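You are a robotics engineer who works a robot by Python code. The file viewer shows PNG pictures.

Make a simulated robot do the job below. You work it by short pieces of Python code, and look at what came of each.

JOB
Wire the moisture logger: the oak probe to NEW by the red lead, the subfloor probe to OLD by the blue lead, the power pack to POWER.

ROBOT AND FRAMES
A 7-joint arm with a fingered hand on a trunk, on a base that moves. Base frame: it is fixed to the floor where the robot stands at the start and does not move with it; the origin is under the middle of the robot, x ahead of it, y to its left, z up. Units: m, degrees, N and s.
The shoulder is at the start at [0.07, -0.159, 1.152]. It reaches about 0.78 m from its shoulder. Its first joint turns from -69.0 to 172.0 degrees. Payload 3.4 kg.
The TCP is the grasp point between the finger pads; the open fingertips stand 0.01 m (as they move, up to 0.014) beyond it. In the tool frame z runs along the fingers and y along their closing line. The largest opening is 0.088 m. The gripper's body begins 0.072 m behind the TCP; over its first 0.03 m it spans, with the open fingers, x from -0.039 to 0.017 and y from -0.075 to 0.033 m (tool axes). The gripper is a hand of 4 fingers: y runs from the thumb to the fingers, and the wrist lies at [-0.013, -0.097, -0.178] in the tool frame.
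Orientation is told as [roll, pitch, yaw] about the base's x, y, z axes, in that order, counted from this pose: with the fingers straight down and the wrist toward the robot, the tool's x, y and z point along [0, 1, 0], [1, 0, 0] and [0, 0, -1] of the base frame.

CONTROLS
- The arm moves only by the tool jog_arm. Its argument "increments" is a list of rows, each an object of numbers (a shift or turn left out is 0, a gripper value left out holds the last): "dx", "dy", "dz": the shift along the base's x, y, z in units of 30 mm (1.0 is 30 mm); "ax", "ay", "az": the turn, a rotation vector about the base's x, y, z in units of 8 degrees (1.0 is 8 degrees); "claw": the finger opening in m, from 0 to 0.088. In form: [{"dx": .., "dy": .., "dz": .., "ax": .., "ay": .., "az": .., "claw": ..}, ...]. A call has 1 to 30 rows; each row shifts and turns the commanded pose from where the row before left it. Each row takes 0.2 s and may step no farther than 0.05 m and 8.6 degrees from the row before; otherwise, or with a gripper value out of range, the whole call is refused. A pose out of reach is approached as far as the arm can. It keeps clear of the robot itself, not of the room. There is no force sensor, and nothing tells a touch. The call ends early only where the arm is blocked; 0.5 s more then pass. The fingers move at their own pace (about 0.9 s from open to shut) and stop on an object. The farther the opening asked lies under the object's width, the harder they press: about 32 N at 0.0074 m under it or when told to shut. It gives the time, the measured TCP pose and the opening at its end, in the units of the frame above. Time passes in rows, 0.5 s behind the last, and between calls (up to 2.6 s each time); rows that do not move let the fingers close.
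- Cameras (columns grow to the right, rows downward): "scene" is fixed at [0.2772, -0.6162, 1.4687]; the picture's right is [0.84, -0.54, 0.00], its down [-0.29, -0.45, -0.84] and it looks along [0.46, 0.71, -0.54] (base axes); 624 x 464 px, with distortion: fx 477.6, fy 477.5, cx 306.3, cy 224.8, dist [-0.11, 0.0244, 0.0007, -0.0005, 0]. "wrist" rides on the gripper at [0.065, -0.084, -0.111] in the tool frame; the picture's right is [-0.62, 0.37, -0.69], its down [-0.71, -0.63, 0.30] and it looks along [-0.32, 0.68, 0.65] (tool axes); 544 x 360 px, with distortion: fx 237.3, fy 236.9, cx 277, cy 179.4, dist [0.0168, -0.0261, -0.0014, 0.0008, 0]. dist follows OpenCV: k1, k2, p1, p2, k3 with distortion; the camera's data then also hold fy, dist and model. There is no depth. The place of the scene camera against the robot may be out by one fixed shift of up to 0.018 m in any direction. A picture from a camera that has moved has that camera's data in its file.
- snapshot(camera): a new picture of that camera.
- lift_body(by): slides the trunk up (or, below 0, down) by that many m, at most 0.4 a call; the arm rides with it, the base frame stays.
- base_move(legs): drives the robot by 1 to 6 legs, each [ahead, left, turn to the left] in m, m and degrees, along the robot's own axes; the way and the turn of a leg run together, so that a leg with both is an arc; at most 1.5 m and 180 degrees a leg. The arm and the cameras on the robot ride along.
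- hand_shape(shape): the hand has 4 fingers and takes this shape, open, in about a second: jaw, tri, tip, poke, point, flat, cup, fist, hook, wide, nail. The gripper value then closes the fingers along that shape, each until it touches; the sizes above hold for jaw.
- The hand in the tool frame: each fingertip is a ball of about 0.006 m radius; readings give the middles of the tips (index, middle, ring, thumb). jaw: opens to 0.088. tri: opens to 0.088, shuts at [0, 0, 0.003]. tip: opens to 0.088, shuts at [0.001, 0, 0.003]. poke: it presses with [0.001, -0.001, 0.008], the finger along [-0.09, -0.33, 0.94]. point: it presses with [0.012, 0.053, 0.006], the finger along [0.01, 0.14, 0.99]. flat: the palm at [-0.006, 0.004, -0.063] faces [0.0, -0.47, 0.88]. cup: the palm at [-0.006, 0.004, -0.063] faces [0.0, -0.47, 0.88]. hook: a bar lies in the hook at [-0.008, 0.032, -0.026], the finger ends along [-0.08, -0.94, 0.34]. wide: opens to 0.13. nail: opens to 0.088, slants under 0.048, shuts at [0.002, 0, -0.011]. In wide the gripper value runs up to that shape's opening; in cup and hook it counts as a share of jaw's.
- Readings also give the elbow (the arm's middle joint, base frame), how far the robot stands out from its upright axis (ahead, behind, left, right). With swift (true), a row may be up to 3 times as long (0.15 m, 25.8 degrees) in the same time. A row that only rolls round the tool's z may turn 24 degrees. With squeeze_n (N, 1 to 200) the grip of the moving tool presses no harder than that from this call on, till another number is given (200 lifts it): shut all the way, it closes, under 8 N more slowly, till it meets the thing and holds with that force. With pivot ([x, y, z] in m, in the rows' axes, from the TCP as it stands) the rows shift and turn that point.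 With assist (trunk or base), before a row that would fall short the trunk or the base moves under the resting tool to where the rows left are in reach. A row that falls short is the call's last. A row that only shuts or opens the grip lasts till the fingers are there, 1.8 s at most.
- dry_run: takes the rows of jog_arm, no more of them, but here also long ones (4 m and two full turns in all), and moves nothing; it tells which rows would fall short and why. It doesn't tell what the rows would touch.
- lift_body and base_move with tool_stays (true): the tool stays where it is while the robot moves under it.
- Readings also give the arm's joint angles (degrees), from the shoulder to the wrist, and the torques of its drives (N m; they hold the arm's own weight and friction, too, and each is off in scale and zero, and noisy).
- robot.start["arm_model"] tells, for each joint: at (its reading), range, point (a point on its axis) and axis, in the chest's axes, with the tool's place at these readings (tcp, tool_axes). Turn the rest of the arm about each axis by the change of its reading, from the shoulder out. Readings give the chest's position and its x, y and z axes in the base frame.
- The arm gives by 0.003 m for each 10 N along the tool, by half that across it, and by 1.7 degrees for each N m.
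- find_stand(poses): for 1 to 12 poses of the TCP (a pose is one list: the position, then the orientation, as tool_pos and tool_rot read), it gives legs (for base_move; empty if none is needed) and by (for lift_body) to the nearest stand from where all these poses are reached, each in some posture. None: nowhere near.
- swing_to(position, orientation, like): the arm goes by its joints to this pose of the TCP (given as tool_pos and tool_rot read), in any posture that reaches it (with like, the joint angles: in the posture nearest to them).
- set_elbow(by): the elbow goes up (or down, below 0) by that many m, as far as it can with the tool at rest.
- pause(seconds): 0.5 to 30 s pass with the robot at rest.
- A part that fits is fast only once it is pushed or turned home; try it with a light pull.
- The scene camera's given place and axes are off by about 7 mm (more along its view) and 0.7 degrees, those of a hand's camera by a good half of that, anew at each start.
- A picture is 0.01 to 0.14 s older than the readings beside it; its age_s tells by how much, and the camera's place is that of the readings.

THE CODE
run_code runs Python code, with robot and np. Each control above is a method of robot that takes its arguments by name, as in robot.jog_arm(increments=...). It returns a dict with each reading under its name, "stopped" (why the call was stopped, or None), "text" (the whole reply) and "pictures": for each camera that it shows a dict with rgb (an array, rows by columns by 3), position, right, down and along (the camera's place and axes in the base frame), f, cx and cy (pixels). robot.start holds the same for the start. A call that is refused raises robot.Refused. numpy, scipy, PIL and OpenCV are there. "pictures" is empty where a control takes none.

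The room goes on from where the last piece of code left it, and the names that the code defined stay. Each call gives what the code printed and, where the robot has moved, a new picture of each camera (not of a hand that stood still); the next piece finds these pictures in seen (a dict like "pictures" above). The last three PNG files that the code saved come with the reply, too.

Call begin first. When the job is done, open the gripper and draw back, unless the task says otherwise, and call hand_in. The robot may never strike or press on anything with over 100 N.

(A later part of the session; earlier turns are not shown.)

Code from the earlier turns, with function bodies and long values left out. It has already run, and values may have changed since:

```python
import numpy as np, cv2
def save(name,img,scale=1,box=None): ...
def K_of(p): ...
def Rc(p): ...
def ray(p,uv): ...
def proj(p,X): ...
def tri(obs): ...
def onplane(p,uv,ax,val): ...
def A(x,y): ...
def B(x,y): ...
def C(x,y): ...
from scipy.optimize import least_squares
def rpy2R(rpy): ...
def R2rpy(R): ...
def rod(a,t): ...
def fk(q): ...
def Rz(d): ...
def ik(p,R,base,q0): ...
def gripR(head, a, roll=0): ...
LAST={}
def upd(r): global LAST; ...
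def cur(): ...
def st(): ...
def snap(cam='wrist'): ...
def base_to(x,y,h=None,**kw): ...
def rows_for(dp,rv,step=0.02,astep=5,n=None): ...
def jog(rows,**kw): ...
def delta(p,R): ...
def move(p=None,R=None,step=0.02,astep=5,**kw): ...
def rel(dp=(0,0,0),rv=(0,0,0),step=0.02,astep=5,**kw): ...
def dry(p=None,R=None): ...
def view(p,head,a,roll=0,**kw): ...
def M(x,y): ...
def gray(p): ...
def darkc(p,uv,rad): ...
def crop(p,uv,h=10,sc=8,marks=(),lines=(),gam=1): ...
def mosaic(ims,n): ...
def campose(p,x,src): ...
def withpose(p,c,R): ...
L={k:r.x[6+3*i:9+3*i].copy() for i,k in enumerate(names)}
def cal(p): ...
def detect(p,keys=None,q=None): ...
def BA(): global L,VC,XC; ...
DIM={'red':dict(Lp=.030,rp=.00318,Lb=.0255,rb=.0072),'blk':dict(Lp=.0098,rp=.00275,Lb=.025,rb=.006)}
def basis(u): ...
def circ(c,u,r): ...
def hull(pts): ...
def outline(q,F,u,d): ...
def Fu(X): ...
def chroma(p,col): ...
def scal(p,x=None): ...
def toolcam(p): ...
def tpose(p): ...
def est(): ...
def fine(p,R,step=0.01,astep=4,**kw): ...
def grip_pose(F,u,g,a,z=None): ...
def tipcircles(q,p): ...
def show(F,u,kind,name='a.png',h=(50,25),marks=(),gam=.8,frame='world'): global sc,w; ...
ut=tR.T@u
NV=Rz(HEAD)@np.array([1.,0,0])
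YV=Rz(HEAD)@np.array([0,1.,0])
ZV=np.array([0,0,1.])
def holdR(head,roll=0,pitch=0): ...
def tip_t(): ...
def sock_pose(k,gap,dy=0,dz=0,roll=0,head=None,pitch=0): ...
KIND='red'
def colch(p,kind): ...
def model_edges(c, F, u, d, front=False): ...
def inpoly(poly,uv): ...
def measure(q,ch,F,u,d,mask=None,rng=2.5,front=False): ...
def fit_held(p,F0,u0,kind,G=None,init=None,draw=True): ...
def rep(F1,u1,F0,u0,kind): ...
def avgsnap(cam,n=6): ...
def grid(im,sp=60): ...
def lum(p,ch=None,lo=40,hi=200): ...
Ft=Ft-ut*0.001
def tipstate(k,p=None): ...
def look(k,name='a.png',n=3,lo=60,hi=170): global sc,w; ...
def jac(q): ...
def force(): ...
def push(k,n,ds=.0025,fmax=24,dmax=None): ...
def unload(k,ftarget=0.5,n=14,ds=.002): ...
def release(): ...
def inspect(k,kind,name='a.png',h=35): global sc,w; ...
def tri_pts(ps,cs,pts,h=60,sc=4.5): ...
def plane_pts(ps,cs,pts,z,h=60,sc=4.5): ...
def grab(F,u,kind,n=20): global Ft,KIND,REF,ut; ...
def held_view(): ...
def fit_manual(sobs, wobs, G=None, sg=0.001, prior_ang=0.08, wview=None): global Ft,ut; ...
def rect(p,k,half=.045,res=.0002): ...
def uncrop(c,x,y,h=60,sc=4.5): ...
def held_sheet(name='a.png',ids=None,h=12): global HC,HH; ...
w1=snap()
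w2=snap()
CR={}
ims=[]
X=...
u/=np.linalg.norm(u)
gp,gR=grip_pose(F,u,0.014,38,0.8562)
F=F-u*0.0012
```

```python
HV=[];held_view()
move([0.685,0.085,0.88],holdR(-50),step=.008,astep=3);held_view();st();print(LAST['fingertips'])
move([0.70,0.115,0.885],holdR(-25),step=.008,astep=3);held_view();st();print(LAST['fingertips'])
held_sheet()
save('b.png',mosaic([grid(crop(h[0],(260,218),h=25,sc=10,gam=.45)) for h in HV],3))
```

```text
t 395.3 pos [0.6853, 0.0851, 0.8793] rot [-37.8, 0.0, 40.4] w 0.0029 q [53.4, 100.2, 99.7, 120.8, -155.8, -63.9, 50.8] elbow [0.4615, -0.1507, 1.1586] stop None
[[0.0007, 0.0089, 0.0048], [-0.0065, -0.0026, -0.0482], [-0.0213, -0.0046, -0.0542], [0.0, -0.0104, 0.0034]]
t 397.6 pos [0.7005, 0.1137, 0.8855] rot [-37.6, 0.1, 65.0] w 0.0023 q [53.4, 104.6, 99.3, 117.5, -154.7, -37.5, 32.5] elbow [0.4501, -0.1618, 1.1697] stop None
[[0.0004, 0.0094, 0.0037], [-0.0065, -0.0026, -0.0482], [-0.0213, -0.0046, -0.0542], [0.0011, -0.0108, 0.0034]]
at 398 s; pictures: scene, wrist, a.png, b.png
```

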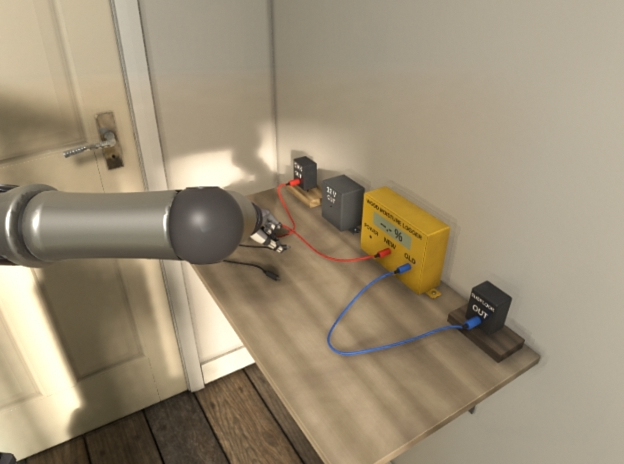

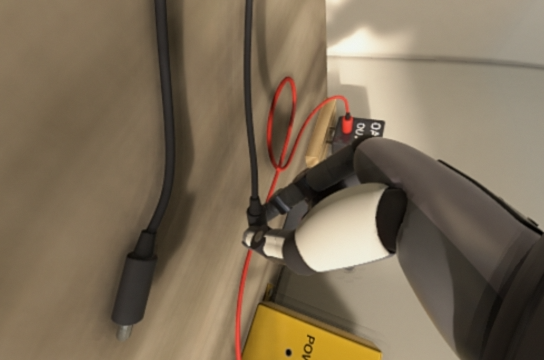

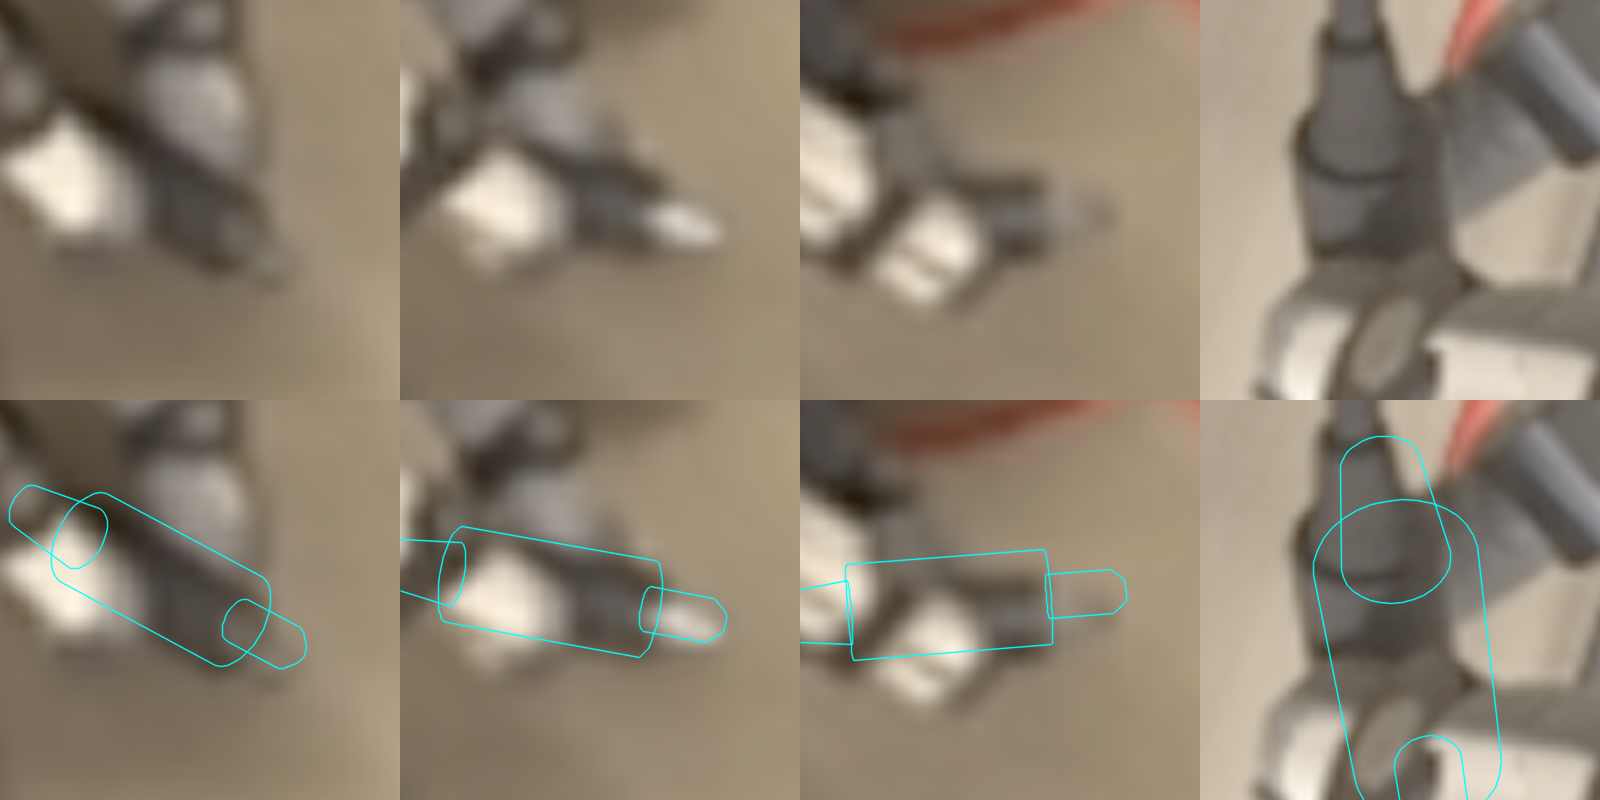

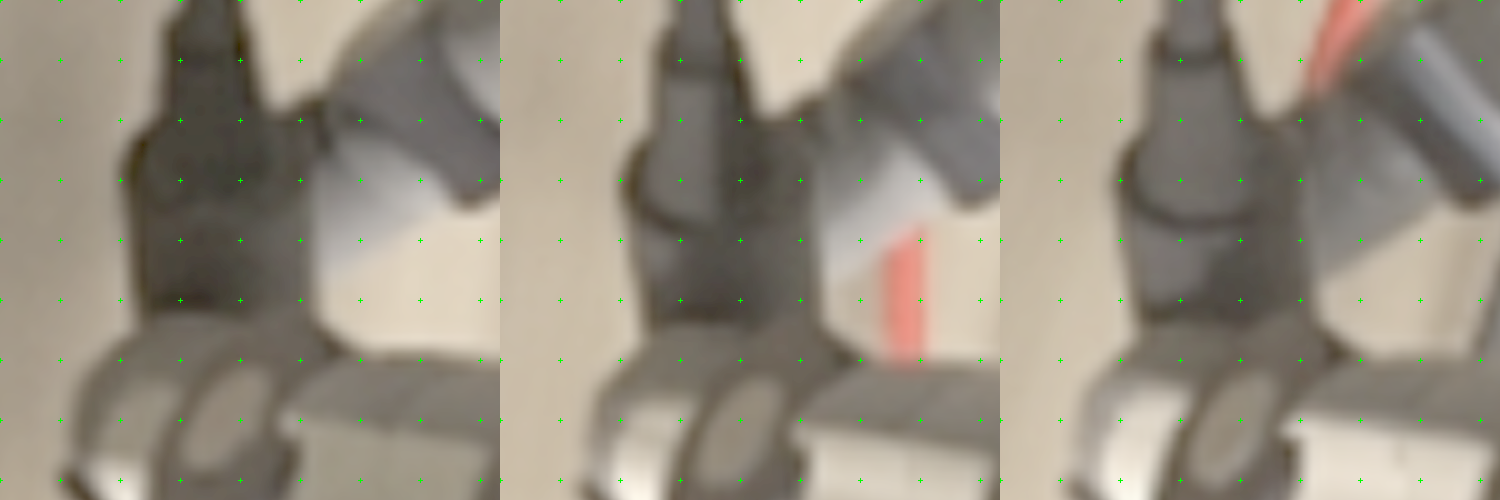

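```python
def fit_manual(sobs,wobs,G=None,sg=.001,prior_ang=.08):
    global Ft,ut
    a,b=basis(ut);ids=list(sobs);q=toolcam(HV[-1][0])
    def pose(x):
        u=ut+a*x[3]+b*x[4];return Ft+x[:3],u/np.linalg.norm(u)
    def f(x):
        F1,u1=pose(x);res=[]
        for j,i in enumerate(ids):
            w,sc=HV[i];tp,tR=tpose(w);qs=scal(sc);e=x[5+3*j:8+3*j];res+=list(e/.0006)
            for s_,px,py,sg_ in sobs[i]: res+=list((proj(qs,tp+e+tR@(F1+u1*s_))-(HC[i]-HH+np.array([px,py])*HH/200))/sg_)
        for s_,px,py,sg_ in wobs: res+=list((proj(q,F1+u1*s_)-uncrop((260,218),px,py,25,8))/sg_)
        if G is not None: d=G-F1;res+=list((d-u1*(d@u1))/sg)
        return np.r_[res,x[3:5]/prior_ang,x[:3]/.01]
    r=least_squares(f,np.zeros(5+3*len(ids)),x_scale=.001);F1,u1=pose(r.x);rep(F1,u1,Ft,ut,KIND);print(np.round(r.fun,1));Ft,ut=F1,u1;print(Ft,ut)
DIM['blk']['rb']=.0056
Gm=np.mean([(h[0]['tips'][0]+h[0]['tips'][3])/2 for h in HV],0);print(Gm)
fit_manual({0:[(.0098,288,275,.6),(0,240,236,.6)],1:[(.0098,327,235,.35),(0,252,213,.35)],2:[(.0098,315,213,.35),(0,247,214,.35)]},[(-.025,168,142,.4),(-.035,152,33,.6)],Gm)
HV=[]
move([0.73,0.14,0.92],holdR(-15),step=.008,astep=3);held_view();st()
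dry(*sock_pose('12V',-0.025,roll=-10))
move(*sock_pose('12V',0.02,dz=.012,roll=-10),step=.008,astep=3);st()
fine(*sock_pose('12V',0.015,roll=-10),step=.005,astep=3);held_view();st();print(LAST['fingertips'])
held_sheet()
```

```text
[ 0.0007 -0.0008  0.0039]
tip shift fwd,left,up mm [-0.1 -1.1 -1.6] yaw,pitch-up [-3.6  1.7]
[-0.1 -0.2 -0.3  0.4 -0.6 -0.5 -0.   1.  -0.1  0.6 -0.6 -0.2 -0.5  1.1 -0.7  0.  -0.5  1.2 -0.8 -0.4 -0.   0.2 -0.7  0.1  1.  -0.8  0.  -1.2 -0.7  0.6  0.1
 -0.   0.1]
[-0.0098 -0.0018  0.0133] [-0.8067 -0.0683  0.587 ]
t 399.5 pos [0.7291, 0.1423, 0.9196] rot [-36.2, 0.1, 79.2] w 0.0023 q [40.4, 105.1, 118.1, 108.3, -123.2, -23.2, -2.8] elbow [0.4544, -0.1522, 1.1823] stop None
every row is in reach
fingertips at the last pose, as now bent (base frame): [[0.873, 0.176, 0.899], [0.849, 0.172, 0.947], [0.857, 0.173, 0.96], [0.873, 0.156, 0.903]]
t 402.8 pos [0.8283, 0.1695, 0.9153] rot [-35.3, 9.9, 92.2] w 0.0035 q [49.1, 79.7, 128.6, 70.3, -90.5, -44.4, -66.6] elbow [0.5021, -0.0774, 1.1075] stop None
t 404.0 pos [0.8298, 0.1676, 0.9041] rot [-35.4, 9.9, 92.1] w 0.0048 q [53.0, 79.4, 122.0, 68.8, -88.3, -41.9, -67.9] elbow [0.5034, -0.0759, 1.1064] stop None
[[0.0004, 0.0094, 0.0037], [-0.0065, -0.0026, -0.0482], [-0.0213, -0.0046, -0.0542], [-0.0003, -0.011, 0.0026]]
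at 404 s; pictures: scene, wrist, a.png
```

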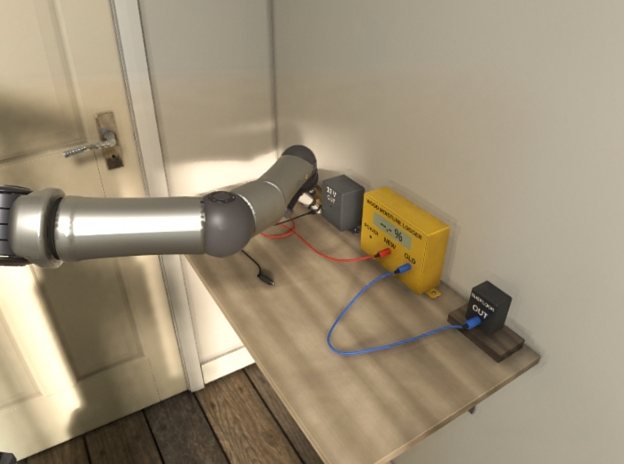

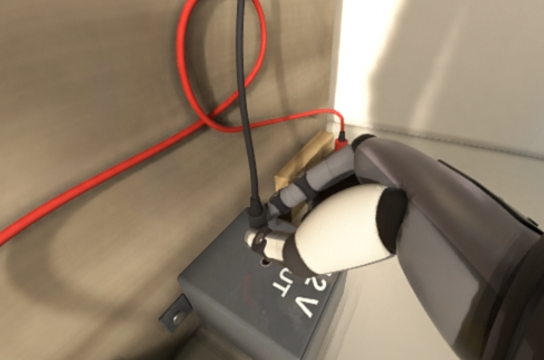

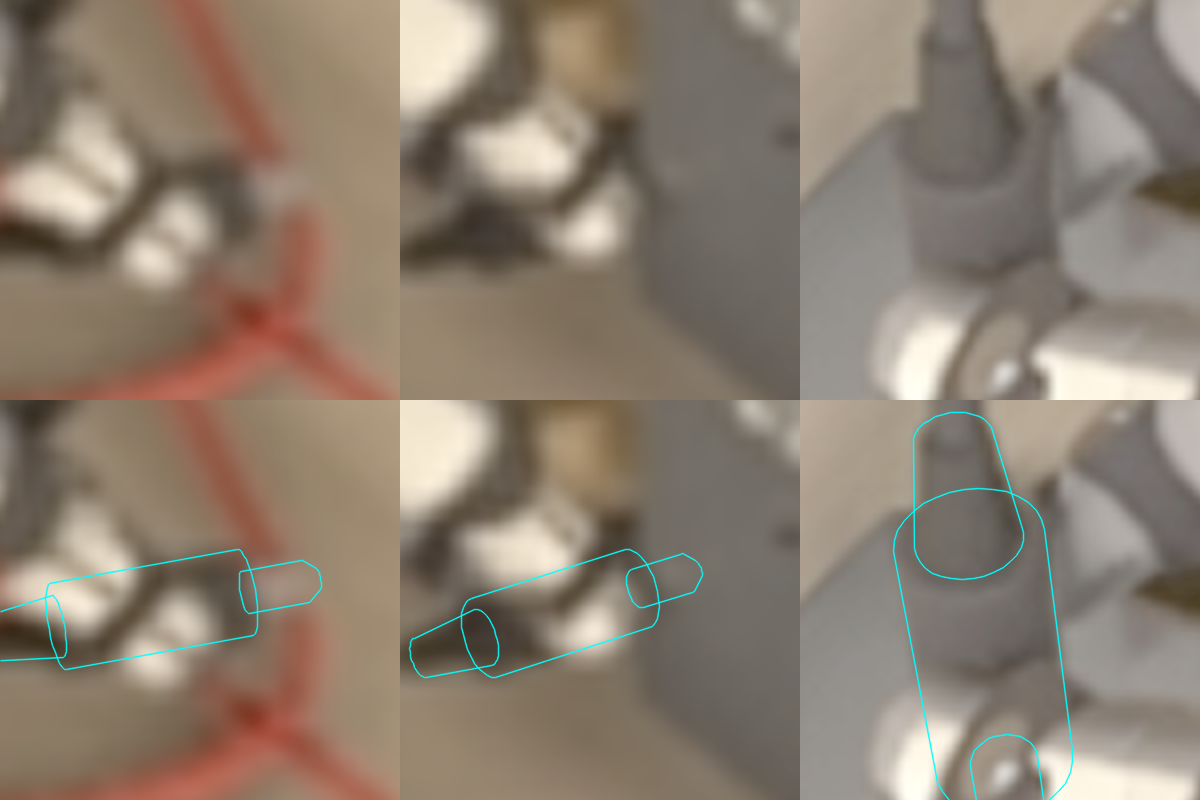

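```python
w=HV[-1][0];q=cal(w);c=proj(q,L['12V']);save('b.png',crop(q,c,h=15,sc=14,marks=[c],gam=.7))
fine(*sock_pose('12V',0.008,roll=-10),step=.003);print(tipstate('12V'))
t=tipstate('12V')[0]
fine(*sock_pose('12V',0.003,roll=-10),step=.002);look('12V',lo=30,hi=130);TQ0=np.array(LAST['joint torques'])
```

```text
(array([-7.1, -0.1,  0.6]), array([-0.1, -0.1]))
tip (in,left,up) mm, (yaw,pitch) [-2.6  0.   0.5] [0.3 0.2] w 0.003 tq [8.0, 6.52, 5.39, 0.52, 0.26, 0.34, -0.02]
at 406 s; pictures: scene, wrist, b.png, a.png
```

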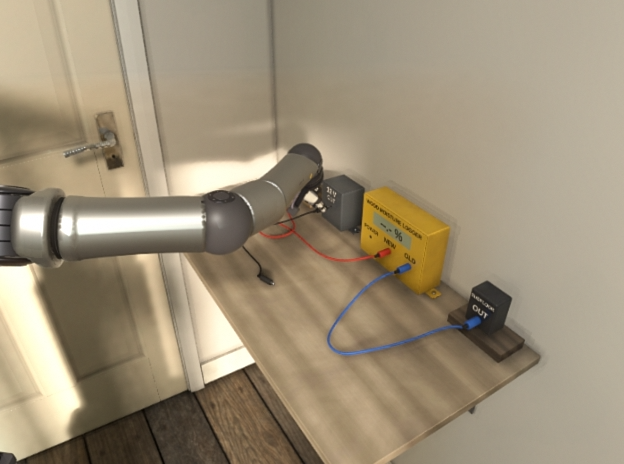

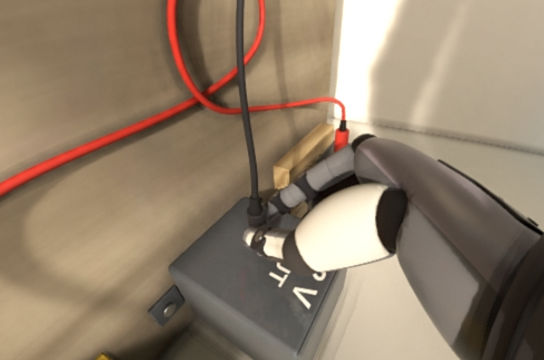

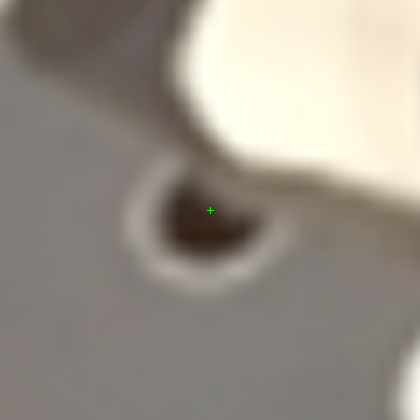

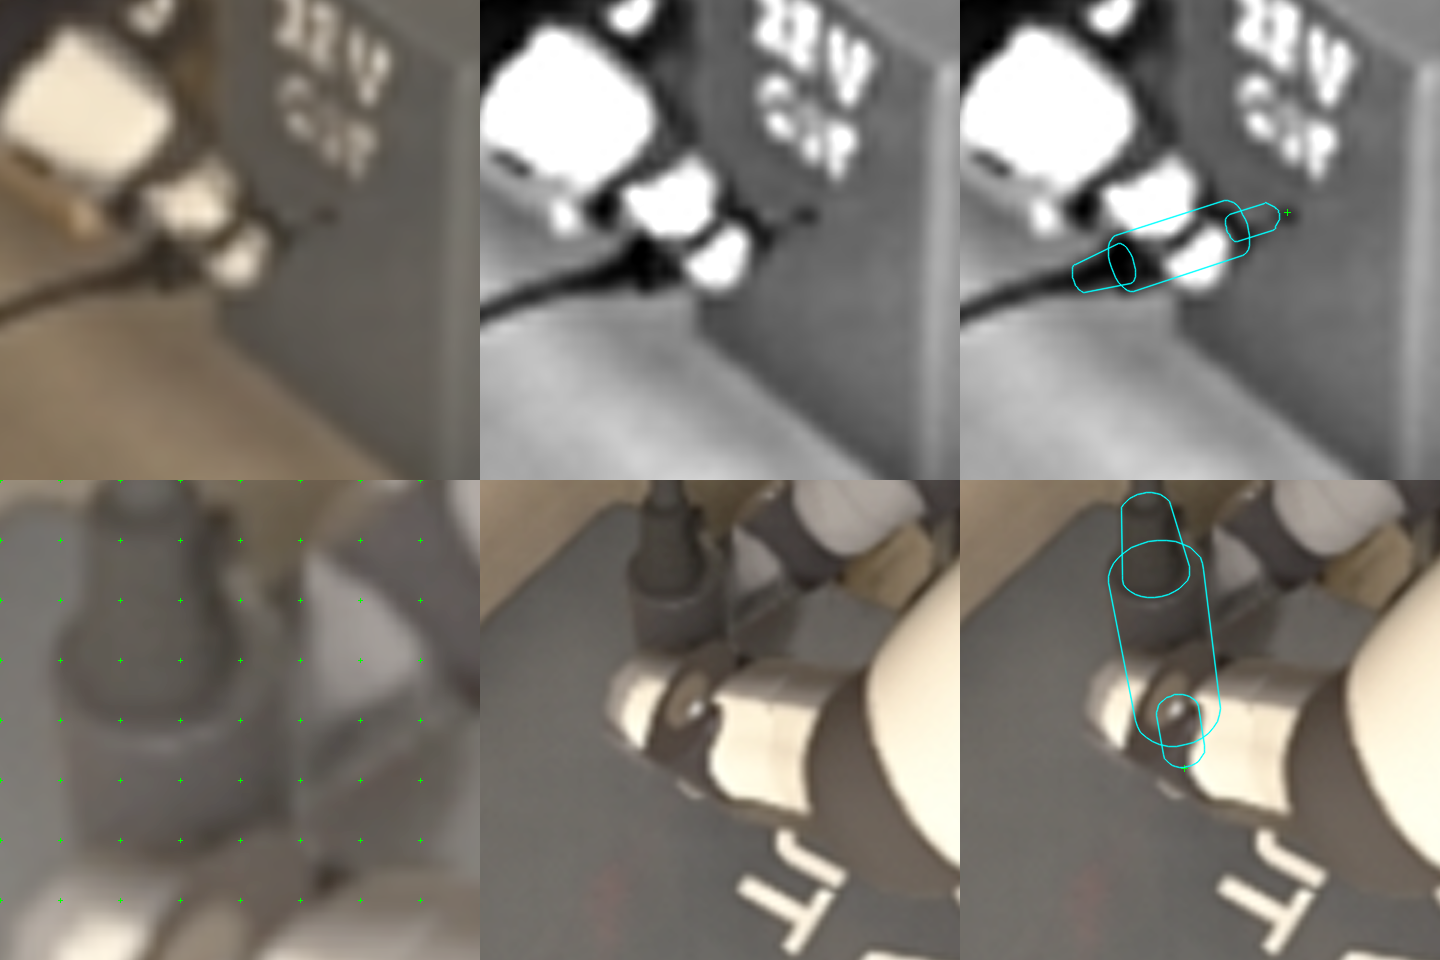

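```python
rel(-ZV*.0003)
push('12V',9,ds=.0012,fmax=3);look('12V',lo=30,hi=130)
```

```text
[-2.3 -0.3 -0.9] [0.3 0.2] F [ 1.1  0.3 -0.8] w 0.003 [0.0004, 0.0094, 0.0037] [0.0003, -0.0103, 0.0033]
[-2.1 -0.1 -1. ] [0.3 0.2] F [ 0.5 -0.  -0.5] w 0.003 [0.0004, 0.0094, 0.0037] [0.0003, -0.0103, 0.0033]
[-0.2 -0.7  0.3] [0.3 0.2] F [ 0.6  0.3 -0.7] w 0.003 [0.0004, 0.0094, 0.0037] [0.0003, -0.0103, 0.0033]
[0.3 1.1 0.7] [0.3 0.2] F [ 1.1  0.5 -1. ] w 0.003 [0.0004, 0.0094, 0.0037] [0.0003, -0.0103, 0.0033]
[1.7 0.7 1. ] [0.3 0.2] F [ 1.3  0.7 -0.6] w 0.0028 [0.0004, 0.0094, 0.0037] [0.0003, -0.0103, 0.0033]
[2.5 0.5 0. ] [0.3 0.2] F [ 2.2  0.3 -0.7] w 0.0028 [0.0004, 0.0094, 0.0037] [0.0022, -0.0097, 0.0034]
[ 3.6  0.2 -0.1] [0.3 0.2] F [ 4.1  0.7 -1.4] w 0.0038 [0.0004, 0.0094, 0.0037] [0.002, -0.0091, 0.002]
tip (in,left,up) mm, (yaw,pitch) [ 3.6  0.3 -0.1] [0.3 0.2] w 0.0038 tq [8.34, 6.88, 5.16, 0.23, -0.14, 0.85, -0.04]
at 411 s; pictures: scene, wrist, a.png
```

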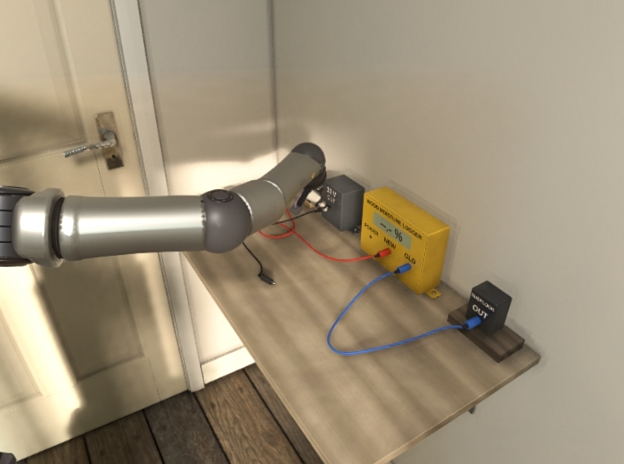

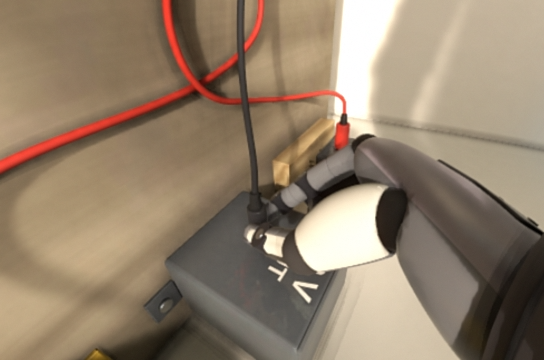

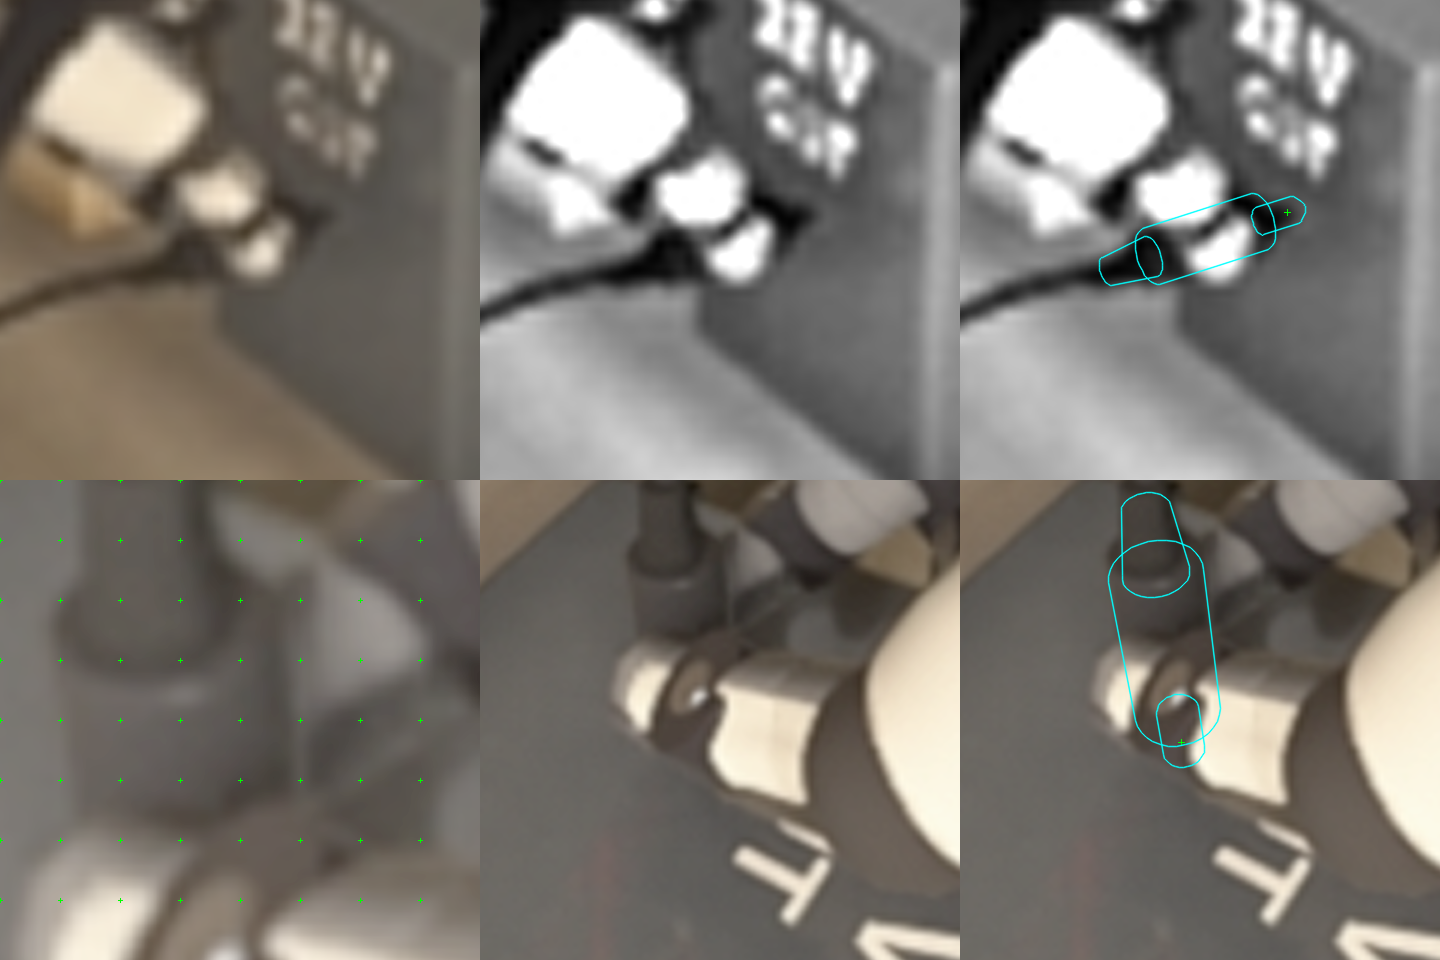

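```python
ims=[]
def wig(k,seq):
    prev=np.zeros(2);ims=[]
    for s_ in seq:
        s_=np.array(s_)*1e-3;d=s_-prev;prev=s_;rel(YV*d[0]+ZV*d[1],step=.001);p=snap();print(s_*1e3,tipstate(k,p)[0],force(),LAST['fingertips'][0],LAST['fingertips'][3])
        ims.append(grid(crop(p,(258,218),h=24,sc=7.5,gam=.55),45))
    return ims
ims=wig('12V',[(0,0),(1.2,0),(0,0),(-1.2,0),(0,0),(0,1.2),(0,-1.2),(0,0)])
save('b.png',mosaic(ims,4));look('12V',lo=30,hi=130)
```

```text
[0. 0.] [ 3.6  0.7 -0.2] [ 4.   0.5 -1.4] [0.0004, 0.0094, 0.0037] [0.0011, -0.0095, 0.0025]
[1.2 0. ] [4.2 1.7 0.6] [ 4.3  1.6 -2. ] [0.0004, 0.0094, 0.0037] [0.0011, -0.0095, 0.0025]
[0. 0.] [4.3 1.5 0.1] [ 2.8  0.2 -0.2] [0.0004, 0.0094, 0.0037] [0.0011, -0.0095, 0.0025]
[-1.2  0. ] [ 3.4 -0.2  0.3] [ 3.2 -0.7 -0.3] [0.0004, 0.0094, 0.0037] [0.0011, -0.0095, 0.0025]
[0. 0.] [3.9 0.4 0.9] [ 3.3  0.7 -1.4] [0.0004, 0.0094, 0.0037] [0.0011, -0.0095, 0.0025]
[0.  1.2] [4.2 0.7 0.3] [ 2.6  0.1 -0.2] [0.0004, 0.0094, 0.0037] [0.0011, -0.0095, 0.0025]
[ 0.  -1.2] [ 4.6  0.4 -0.2] [ 5.   1.3 -2.3] [0.0004, 0.0094, 0.0037] [0.0011, -0.0095, 0.0025]
[0. 0.] [3.2 1.  0.2] [ 4.   0.7 -1.1] [0.0004, 0.0094, 0.0037] [0.0011, -0.0095, 0.0025]
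tip (in,left,up) mm, (yaw,pitch) [3.2 1.  0.2] [0.4 0.2] w 0.0042 tq [7.78, 7.74, 5.16, 0.33, -0.06, 0.92, -0.06]
at 416 s; pictures: scene, wrist, b.png, a.png
```

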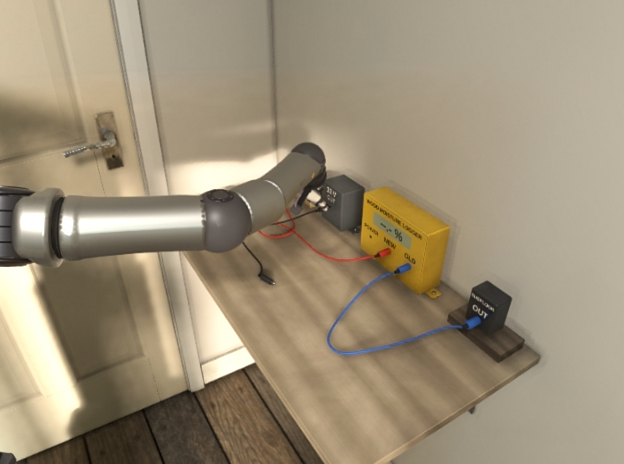

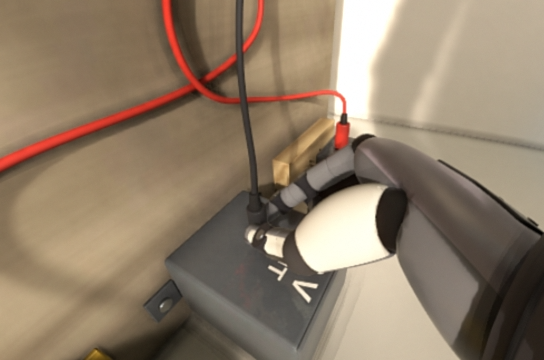

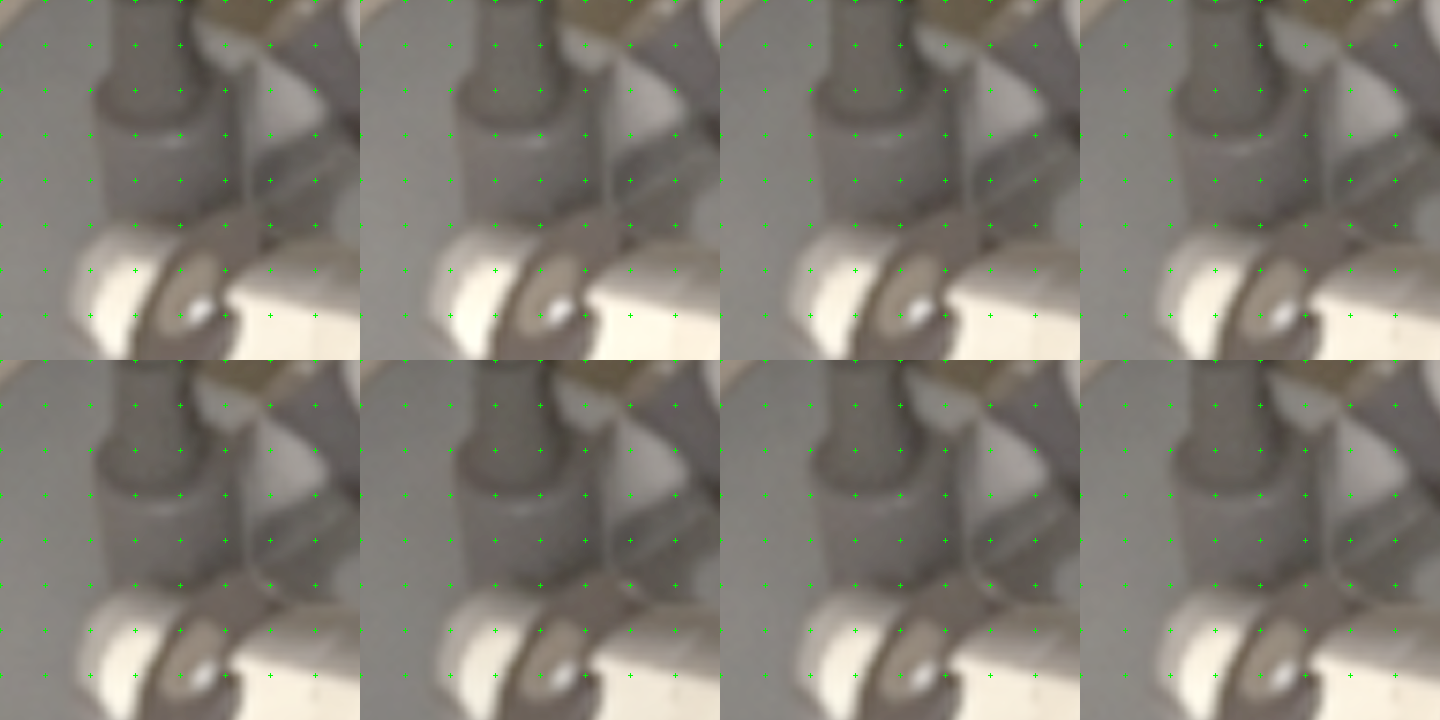

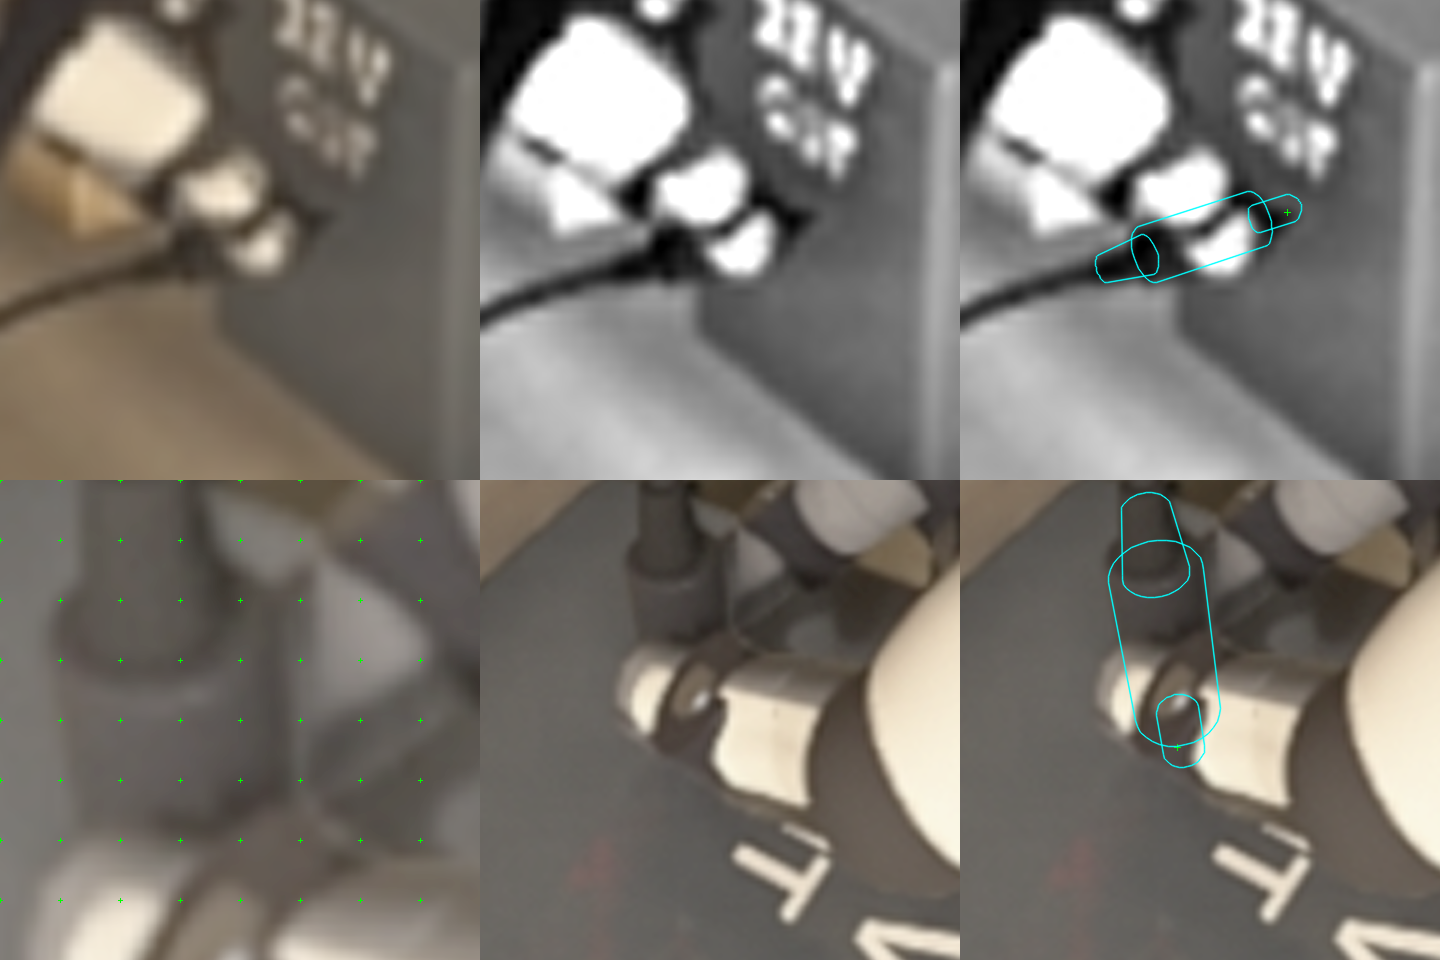

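```python
def g2(p): return np.log(p['rgb'].astype(np.float32).mean(2)+10)
def track(p,ref,box):
    x0,y0,x1,y1=box;f=lambda g:cv2.resize(g-cv2.GaussianBlur(g,(0,0),3),None,fx=4,fy=4,interpolation=cv2.INTER_CUBIC)
    a=f(g2(ref))[y0*4:y1*4,x0*4:x1*4];b=f(g2(p))[(y0-8)*4:(y1+8)*4,(x0-8)*4:(x1+8)*4]
    m=cv2.matchTemplate(b,a,cv2.TM_CCOEFF_NORMED);_,mx,_,loc=cv2.minMaxLoc(m);return (np.array(loc)/4-8).tolist(),round(mx,2)
REF=avgsnap('wrist',3);ims=[]
for i in range(9):
    rel(-NV*.0012);p=avgsnap('wrist',2);print(tipstate('12V',p)[0],force(),'rear',track(p,REF,(245,200,266,222)),'thumb',track(p,REF,(243,228,272,250)))
    ims.append(grid(crop(p,(258,218),h=24,sc=7.5,gam=.55),45))
save('b.png',mosaic(ims[:8],4));look('12V',n=8,lo=40,hi=120)
```

```text
[3.  1.  0.3] [ 3.2  1.1 -1.6] rear ([0.0, 0.25], 0.98) thumb ([0.0, 0.25], 0.99)
[2.2 0.6 0.5] [-0.   1.6 -1.3] rear ([-0.5, 4.0], 0.88) thumb ([0.25, 3.25], 0.97)
[ 1.   1.5 -0.7] [ 1.   0.6 -1.2] rear ([-0.75, 4.0], 0.85) thumb ([0.0, 3.0], 0.99)
[-0.4  1.  -0.3] [ 0.8  0.6 -0.8] rear ([-1.25, 2.0], 0.93) thumb ([0.0, 0.25], 0.97)
[-1.6  1.  -0. ] [ 0.9  0.1 -0.5] rear ([-1.5, 2.0], 0.89) thumb ([0.0, 0.25], 0.97)
[-2.5  1.5  1.3] [-0.3 -0.4  0.3] rear ([-1.5, 2.0], 0.88) thumb ([0.0, 0.25], 0.97)
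[-4.1  1.   0.8] [ 0.6  0.1 -0.6] rear ([-1.75, 2.0], 0.85) thumb ([0.0, 0.25], 0.96)
[-5.3  1.3  0.1] [ 0.8  0.5 -0.8] rear ([-2.5, 2.0], 0.75) thumb ([-1.0, -0.75], 0.93)
[-5.6  1.3  1. ] [ 1.1  0.2 -1. ] rear ([-2.5, 1.5], 0.72) thumb ([-1.0, -0.75], 0.93)
tip (in,left,up) mm, (yaw,pitch) [-5.6  1.2  0.9] [0.3 0.2] w 0.0005 tq [6.99, 7.1, 5.14, 0.79, 0.14, 0.47, 0.07]
at 424 s; pictures: scene, wrist, b.png, a.png
```

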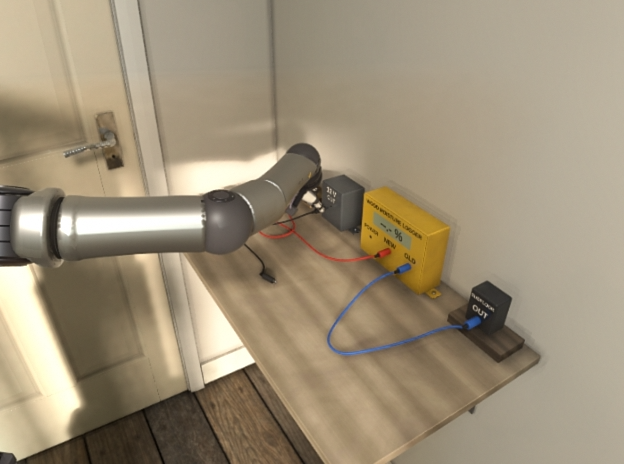

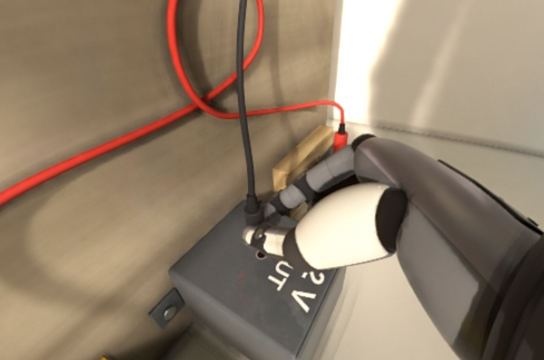

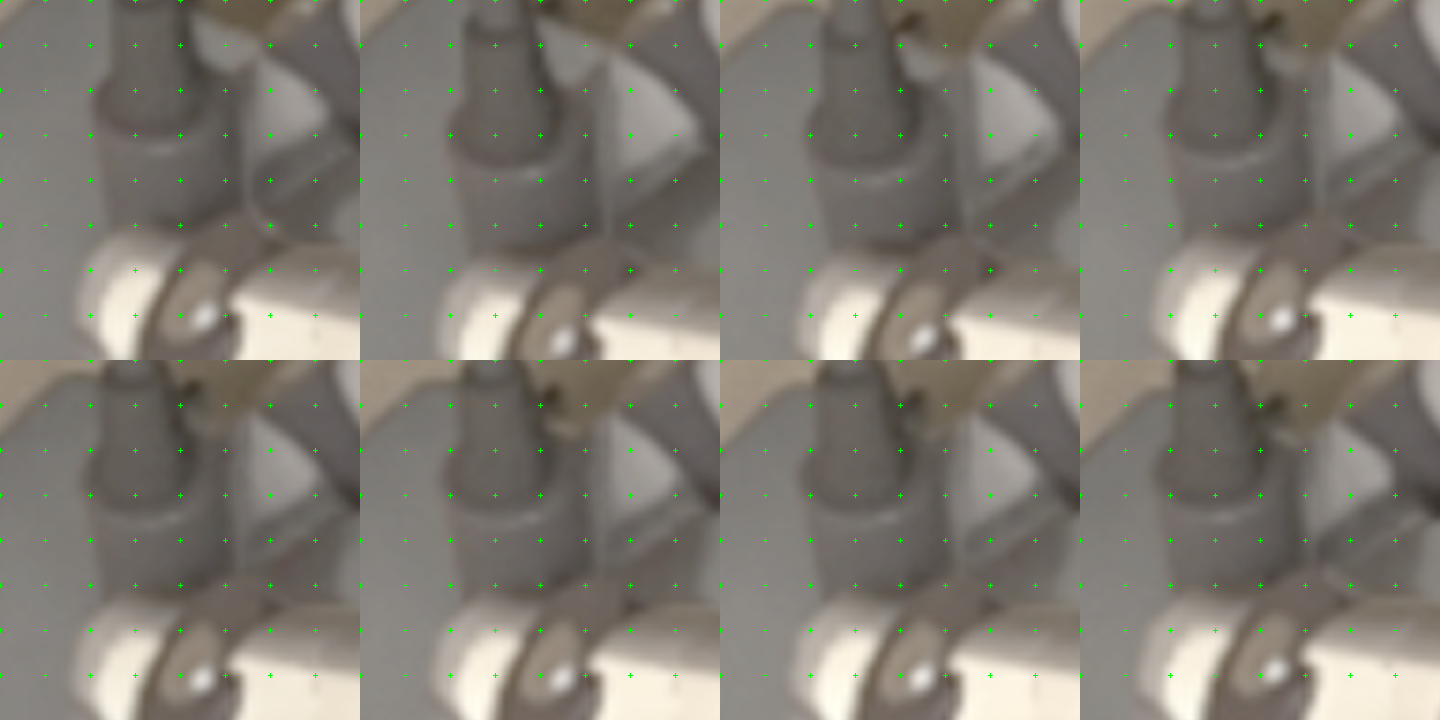

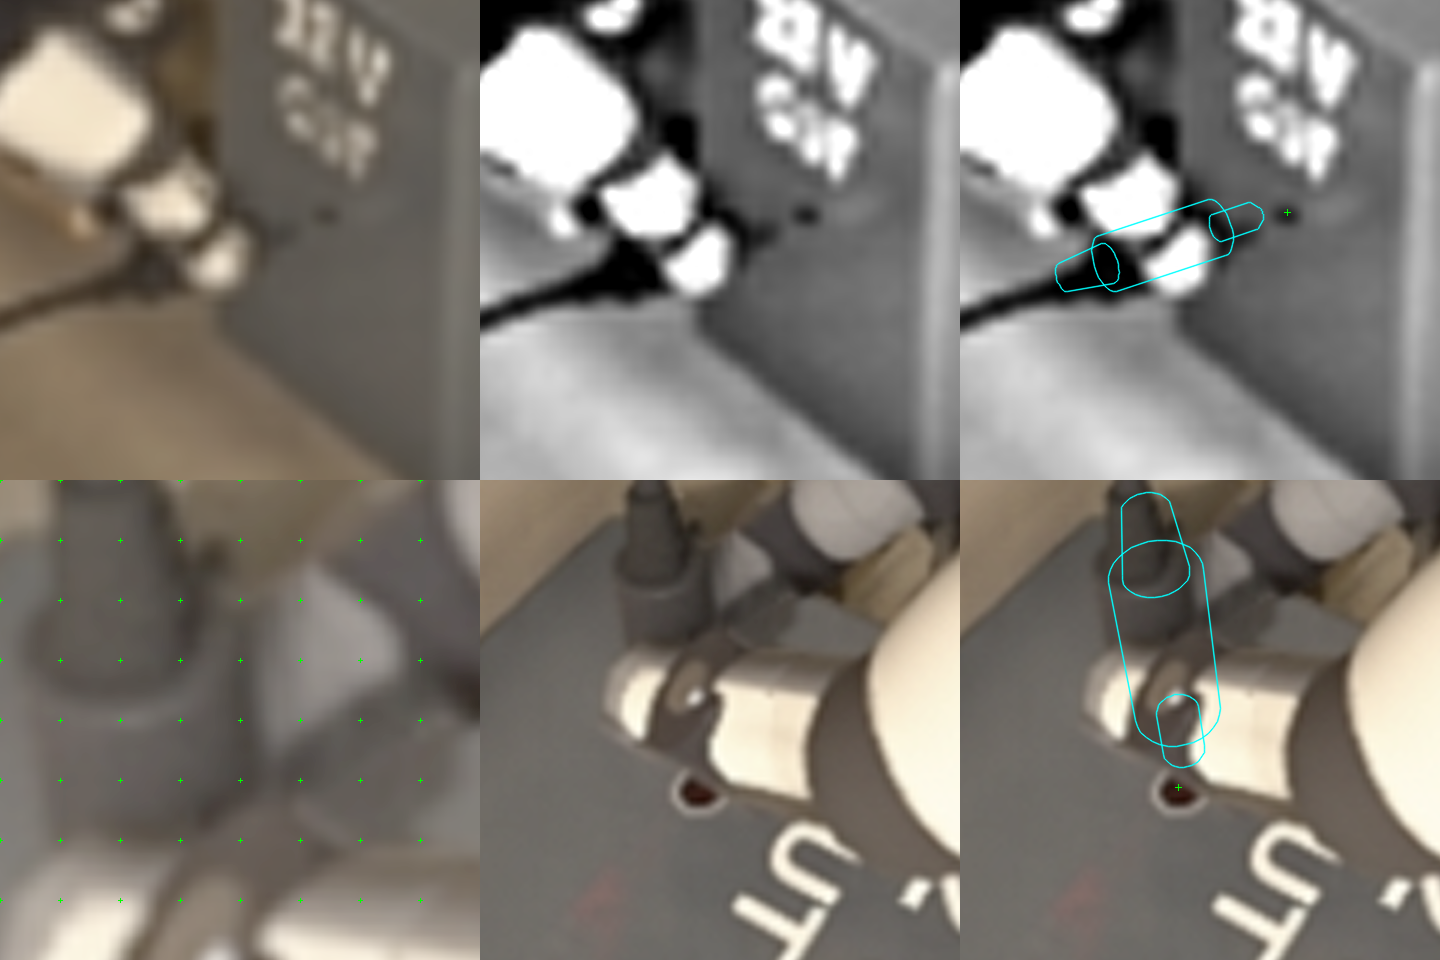

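```python
rel(NV*0.0075-YV*.0004-ZV*.0002,step=.0015);print(tipstate('12V')[0],force())
for i in range(8):
    rel(NV*0.002-ZV*(.0003 if i>0 else 0),step=.001);p=snap();f=force();t=tipstate('12V',p)[0];tr=track(p,REF,(245,200,266,222));print(t,f,LAST['grip_width'],'rear',tr)
    if f[0]>10 or t[0]>14: break
look('12V',n=3,lo=40,hi=120)
```

```text
[ 0.5  1.3 -0.4] [ 0.9  0.5 -1.1]
[3.2 1.3 0.4] [ 1.   0.2 -0.8] 0.0001 rear ([8.0, -0.75], 0.3)
[ 4.1  0.9 -0.7] [ 0.7  0.6 -1. ] 0.0001 rear ([5.75, 0.5], 0.31)
[6.8 1.3 0.5] [ 0.6  0.3 -1.1] 0.0001 rear ([6.5, 2.75], 0.27)
[10.1  1.7 -1.4] [ 0.7  0.3 -1.4] 0.0001 rear ([-8.0, -6.75], 0.3)
[10.9  0.7 -1.4] [ 0.9  0.7 -1.2] 0.0001 rear ([-7.0, -7.75], 0.31)
[11.1  0.1 -0.9] [ 5.9  1.  -1.4] 0.0001 rear ([-6.75, -8.0], 0.33)
[11.3 -0.3 -0.9] [ 7.9  0.9 -1.7] 0.0001 rear ([-6.5, -8.0], 0.31)
[12.7  0.2 -0.7] [12.9  1.6 -2.5] 0.0001 rear ([-6.75, -8.0], 0.32)
tip (in,left,up) mm, (yaw,pitch) [12.7  0.2 -0.7] [0.5 0.1] w 0.0001 tq [9.71, 7.91, 5.59, -1.69, -0.75, 2.1, -0.37]
at 434 s; pictures: scene, wrist, a.png
```

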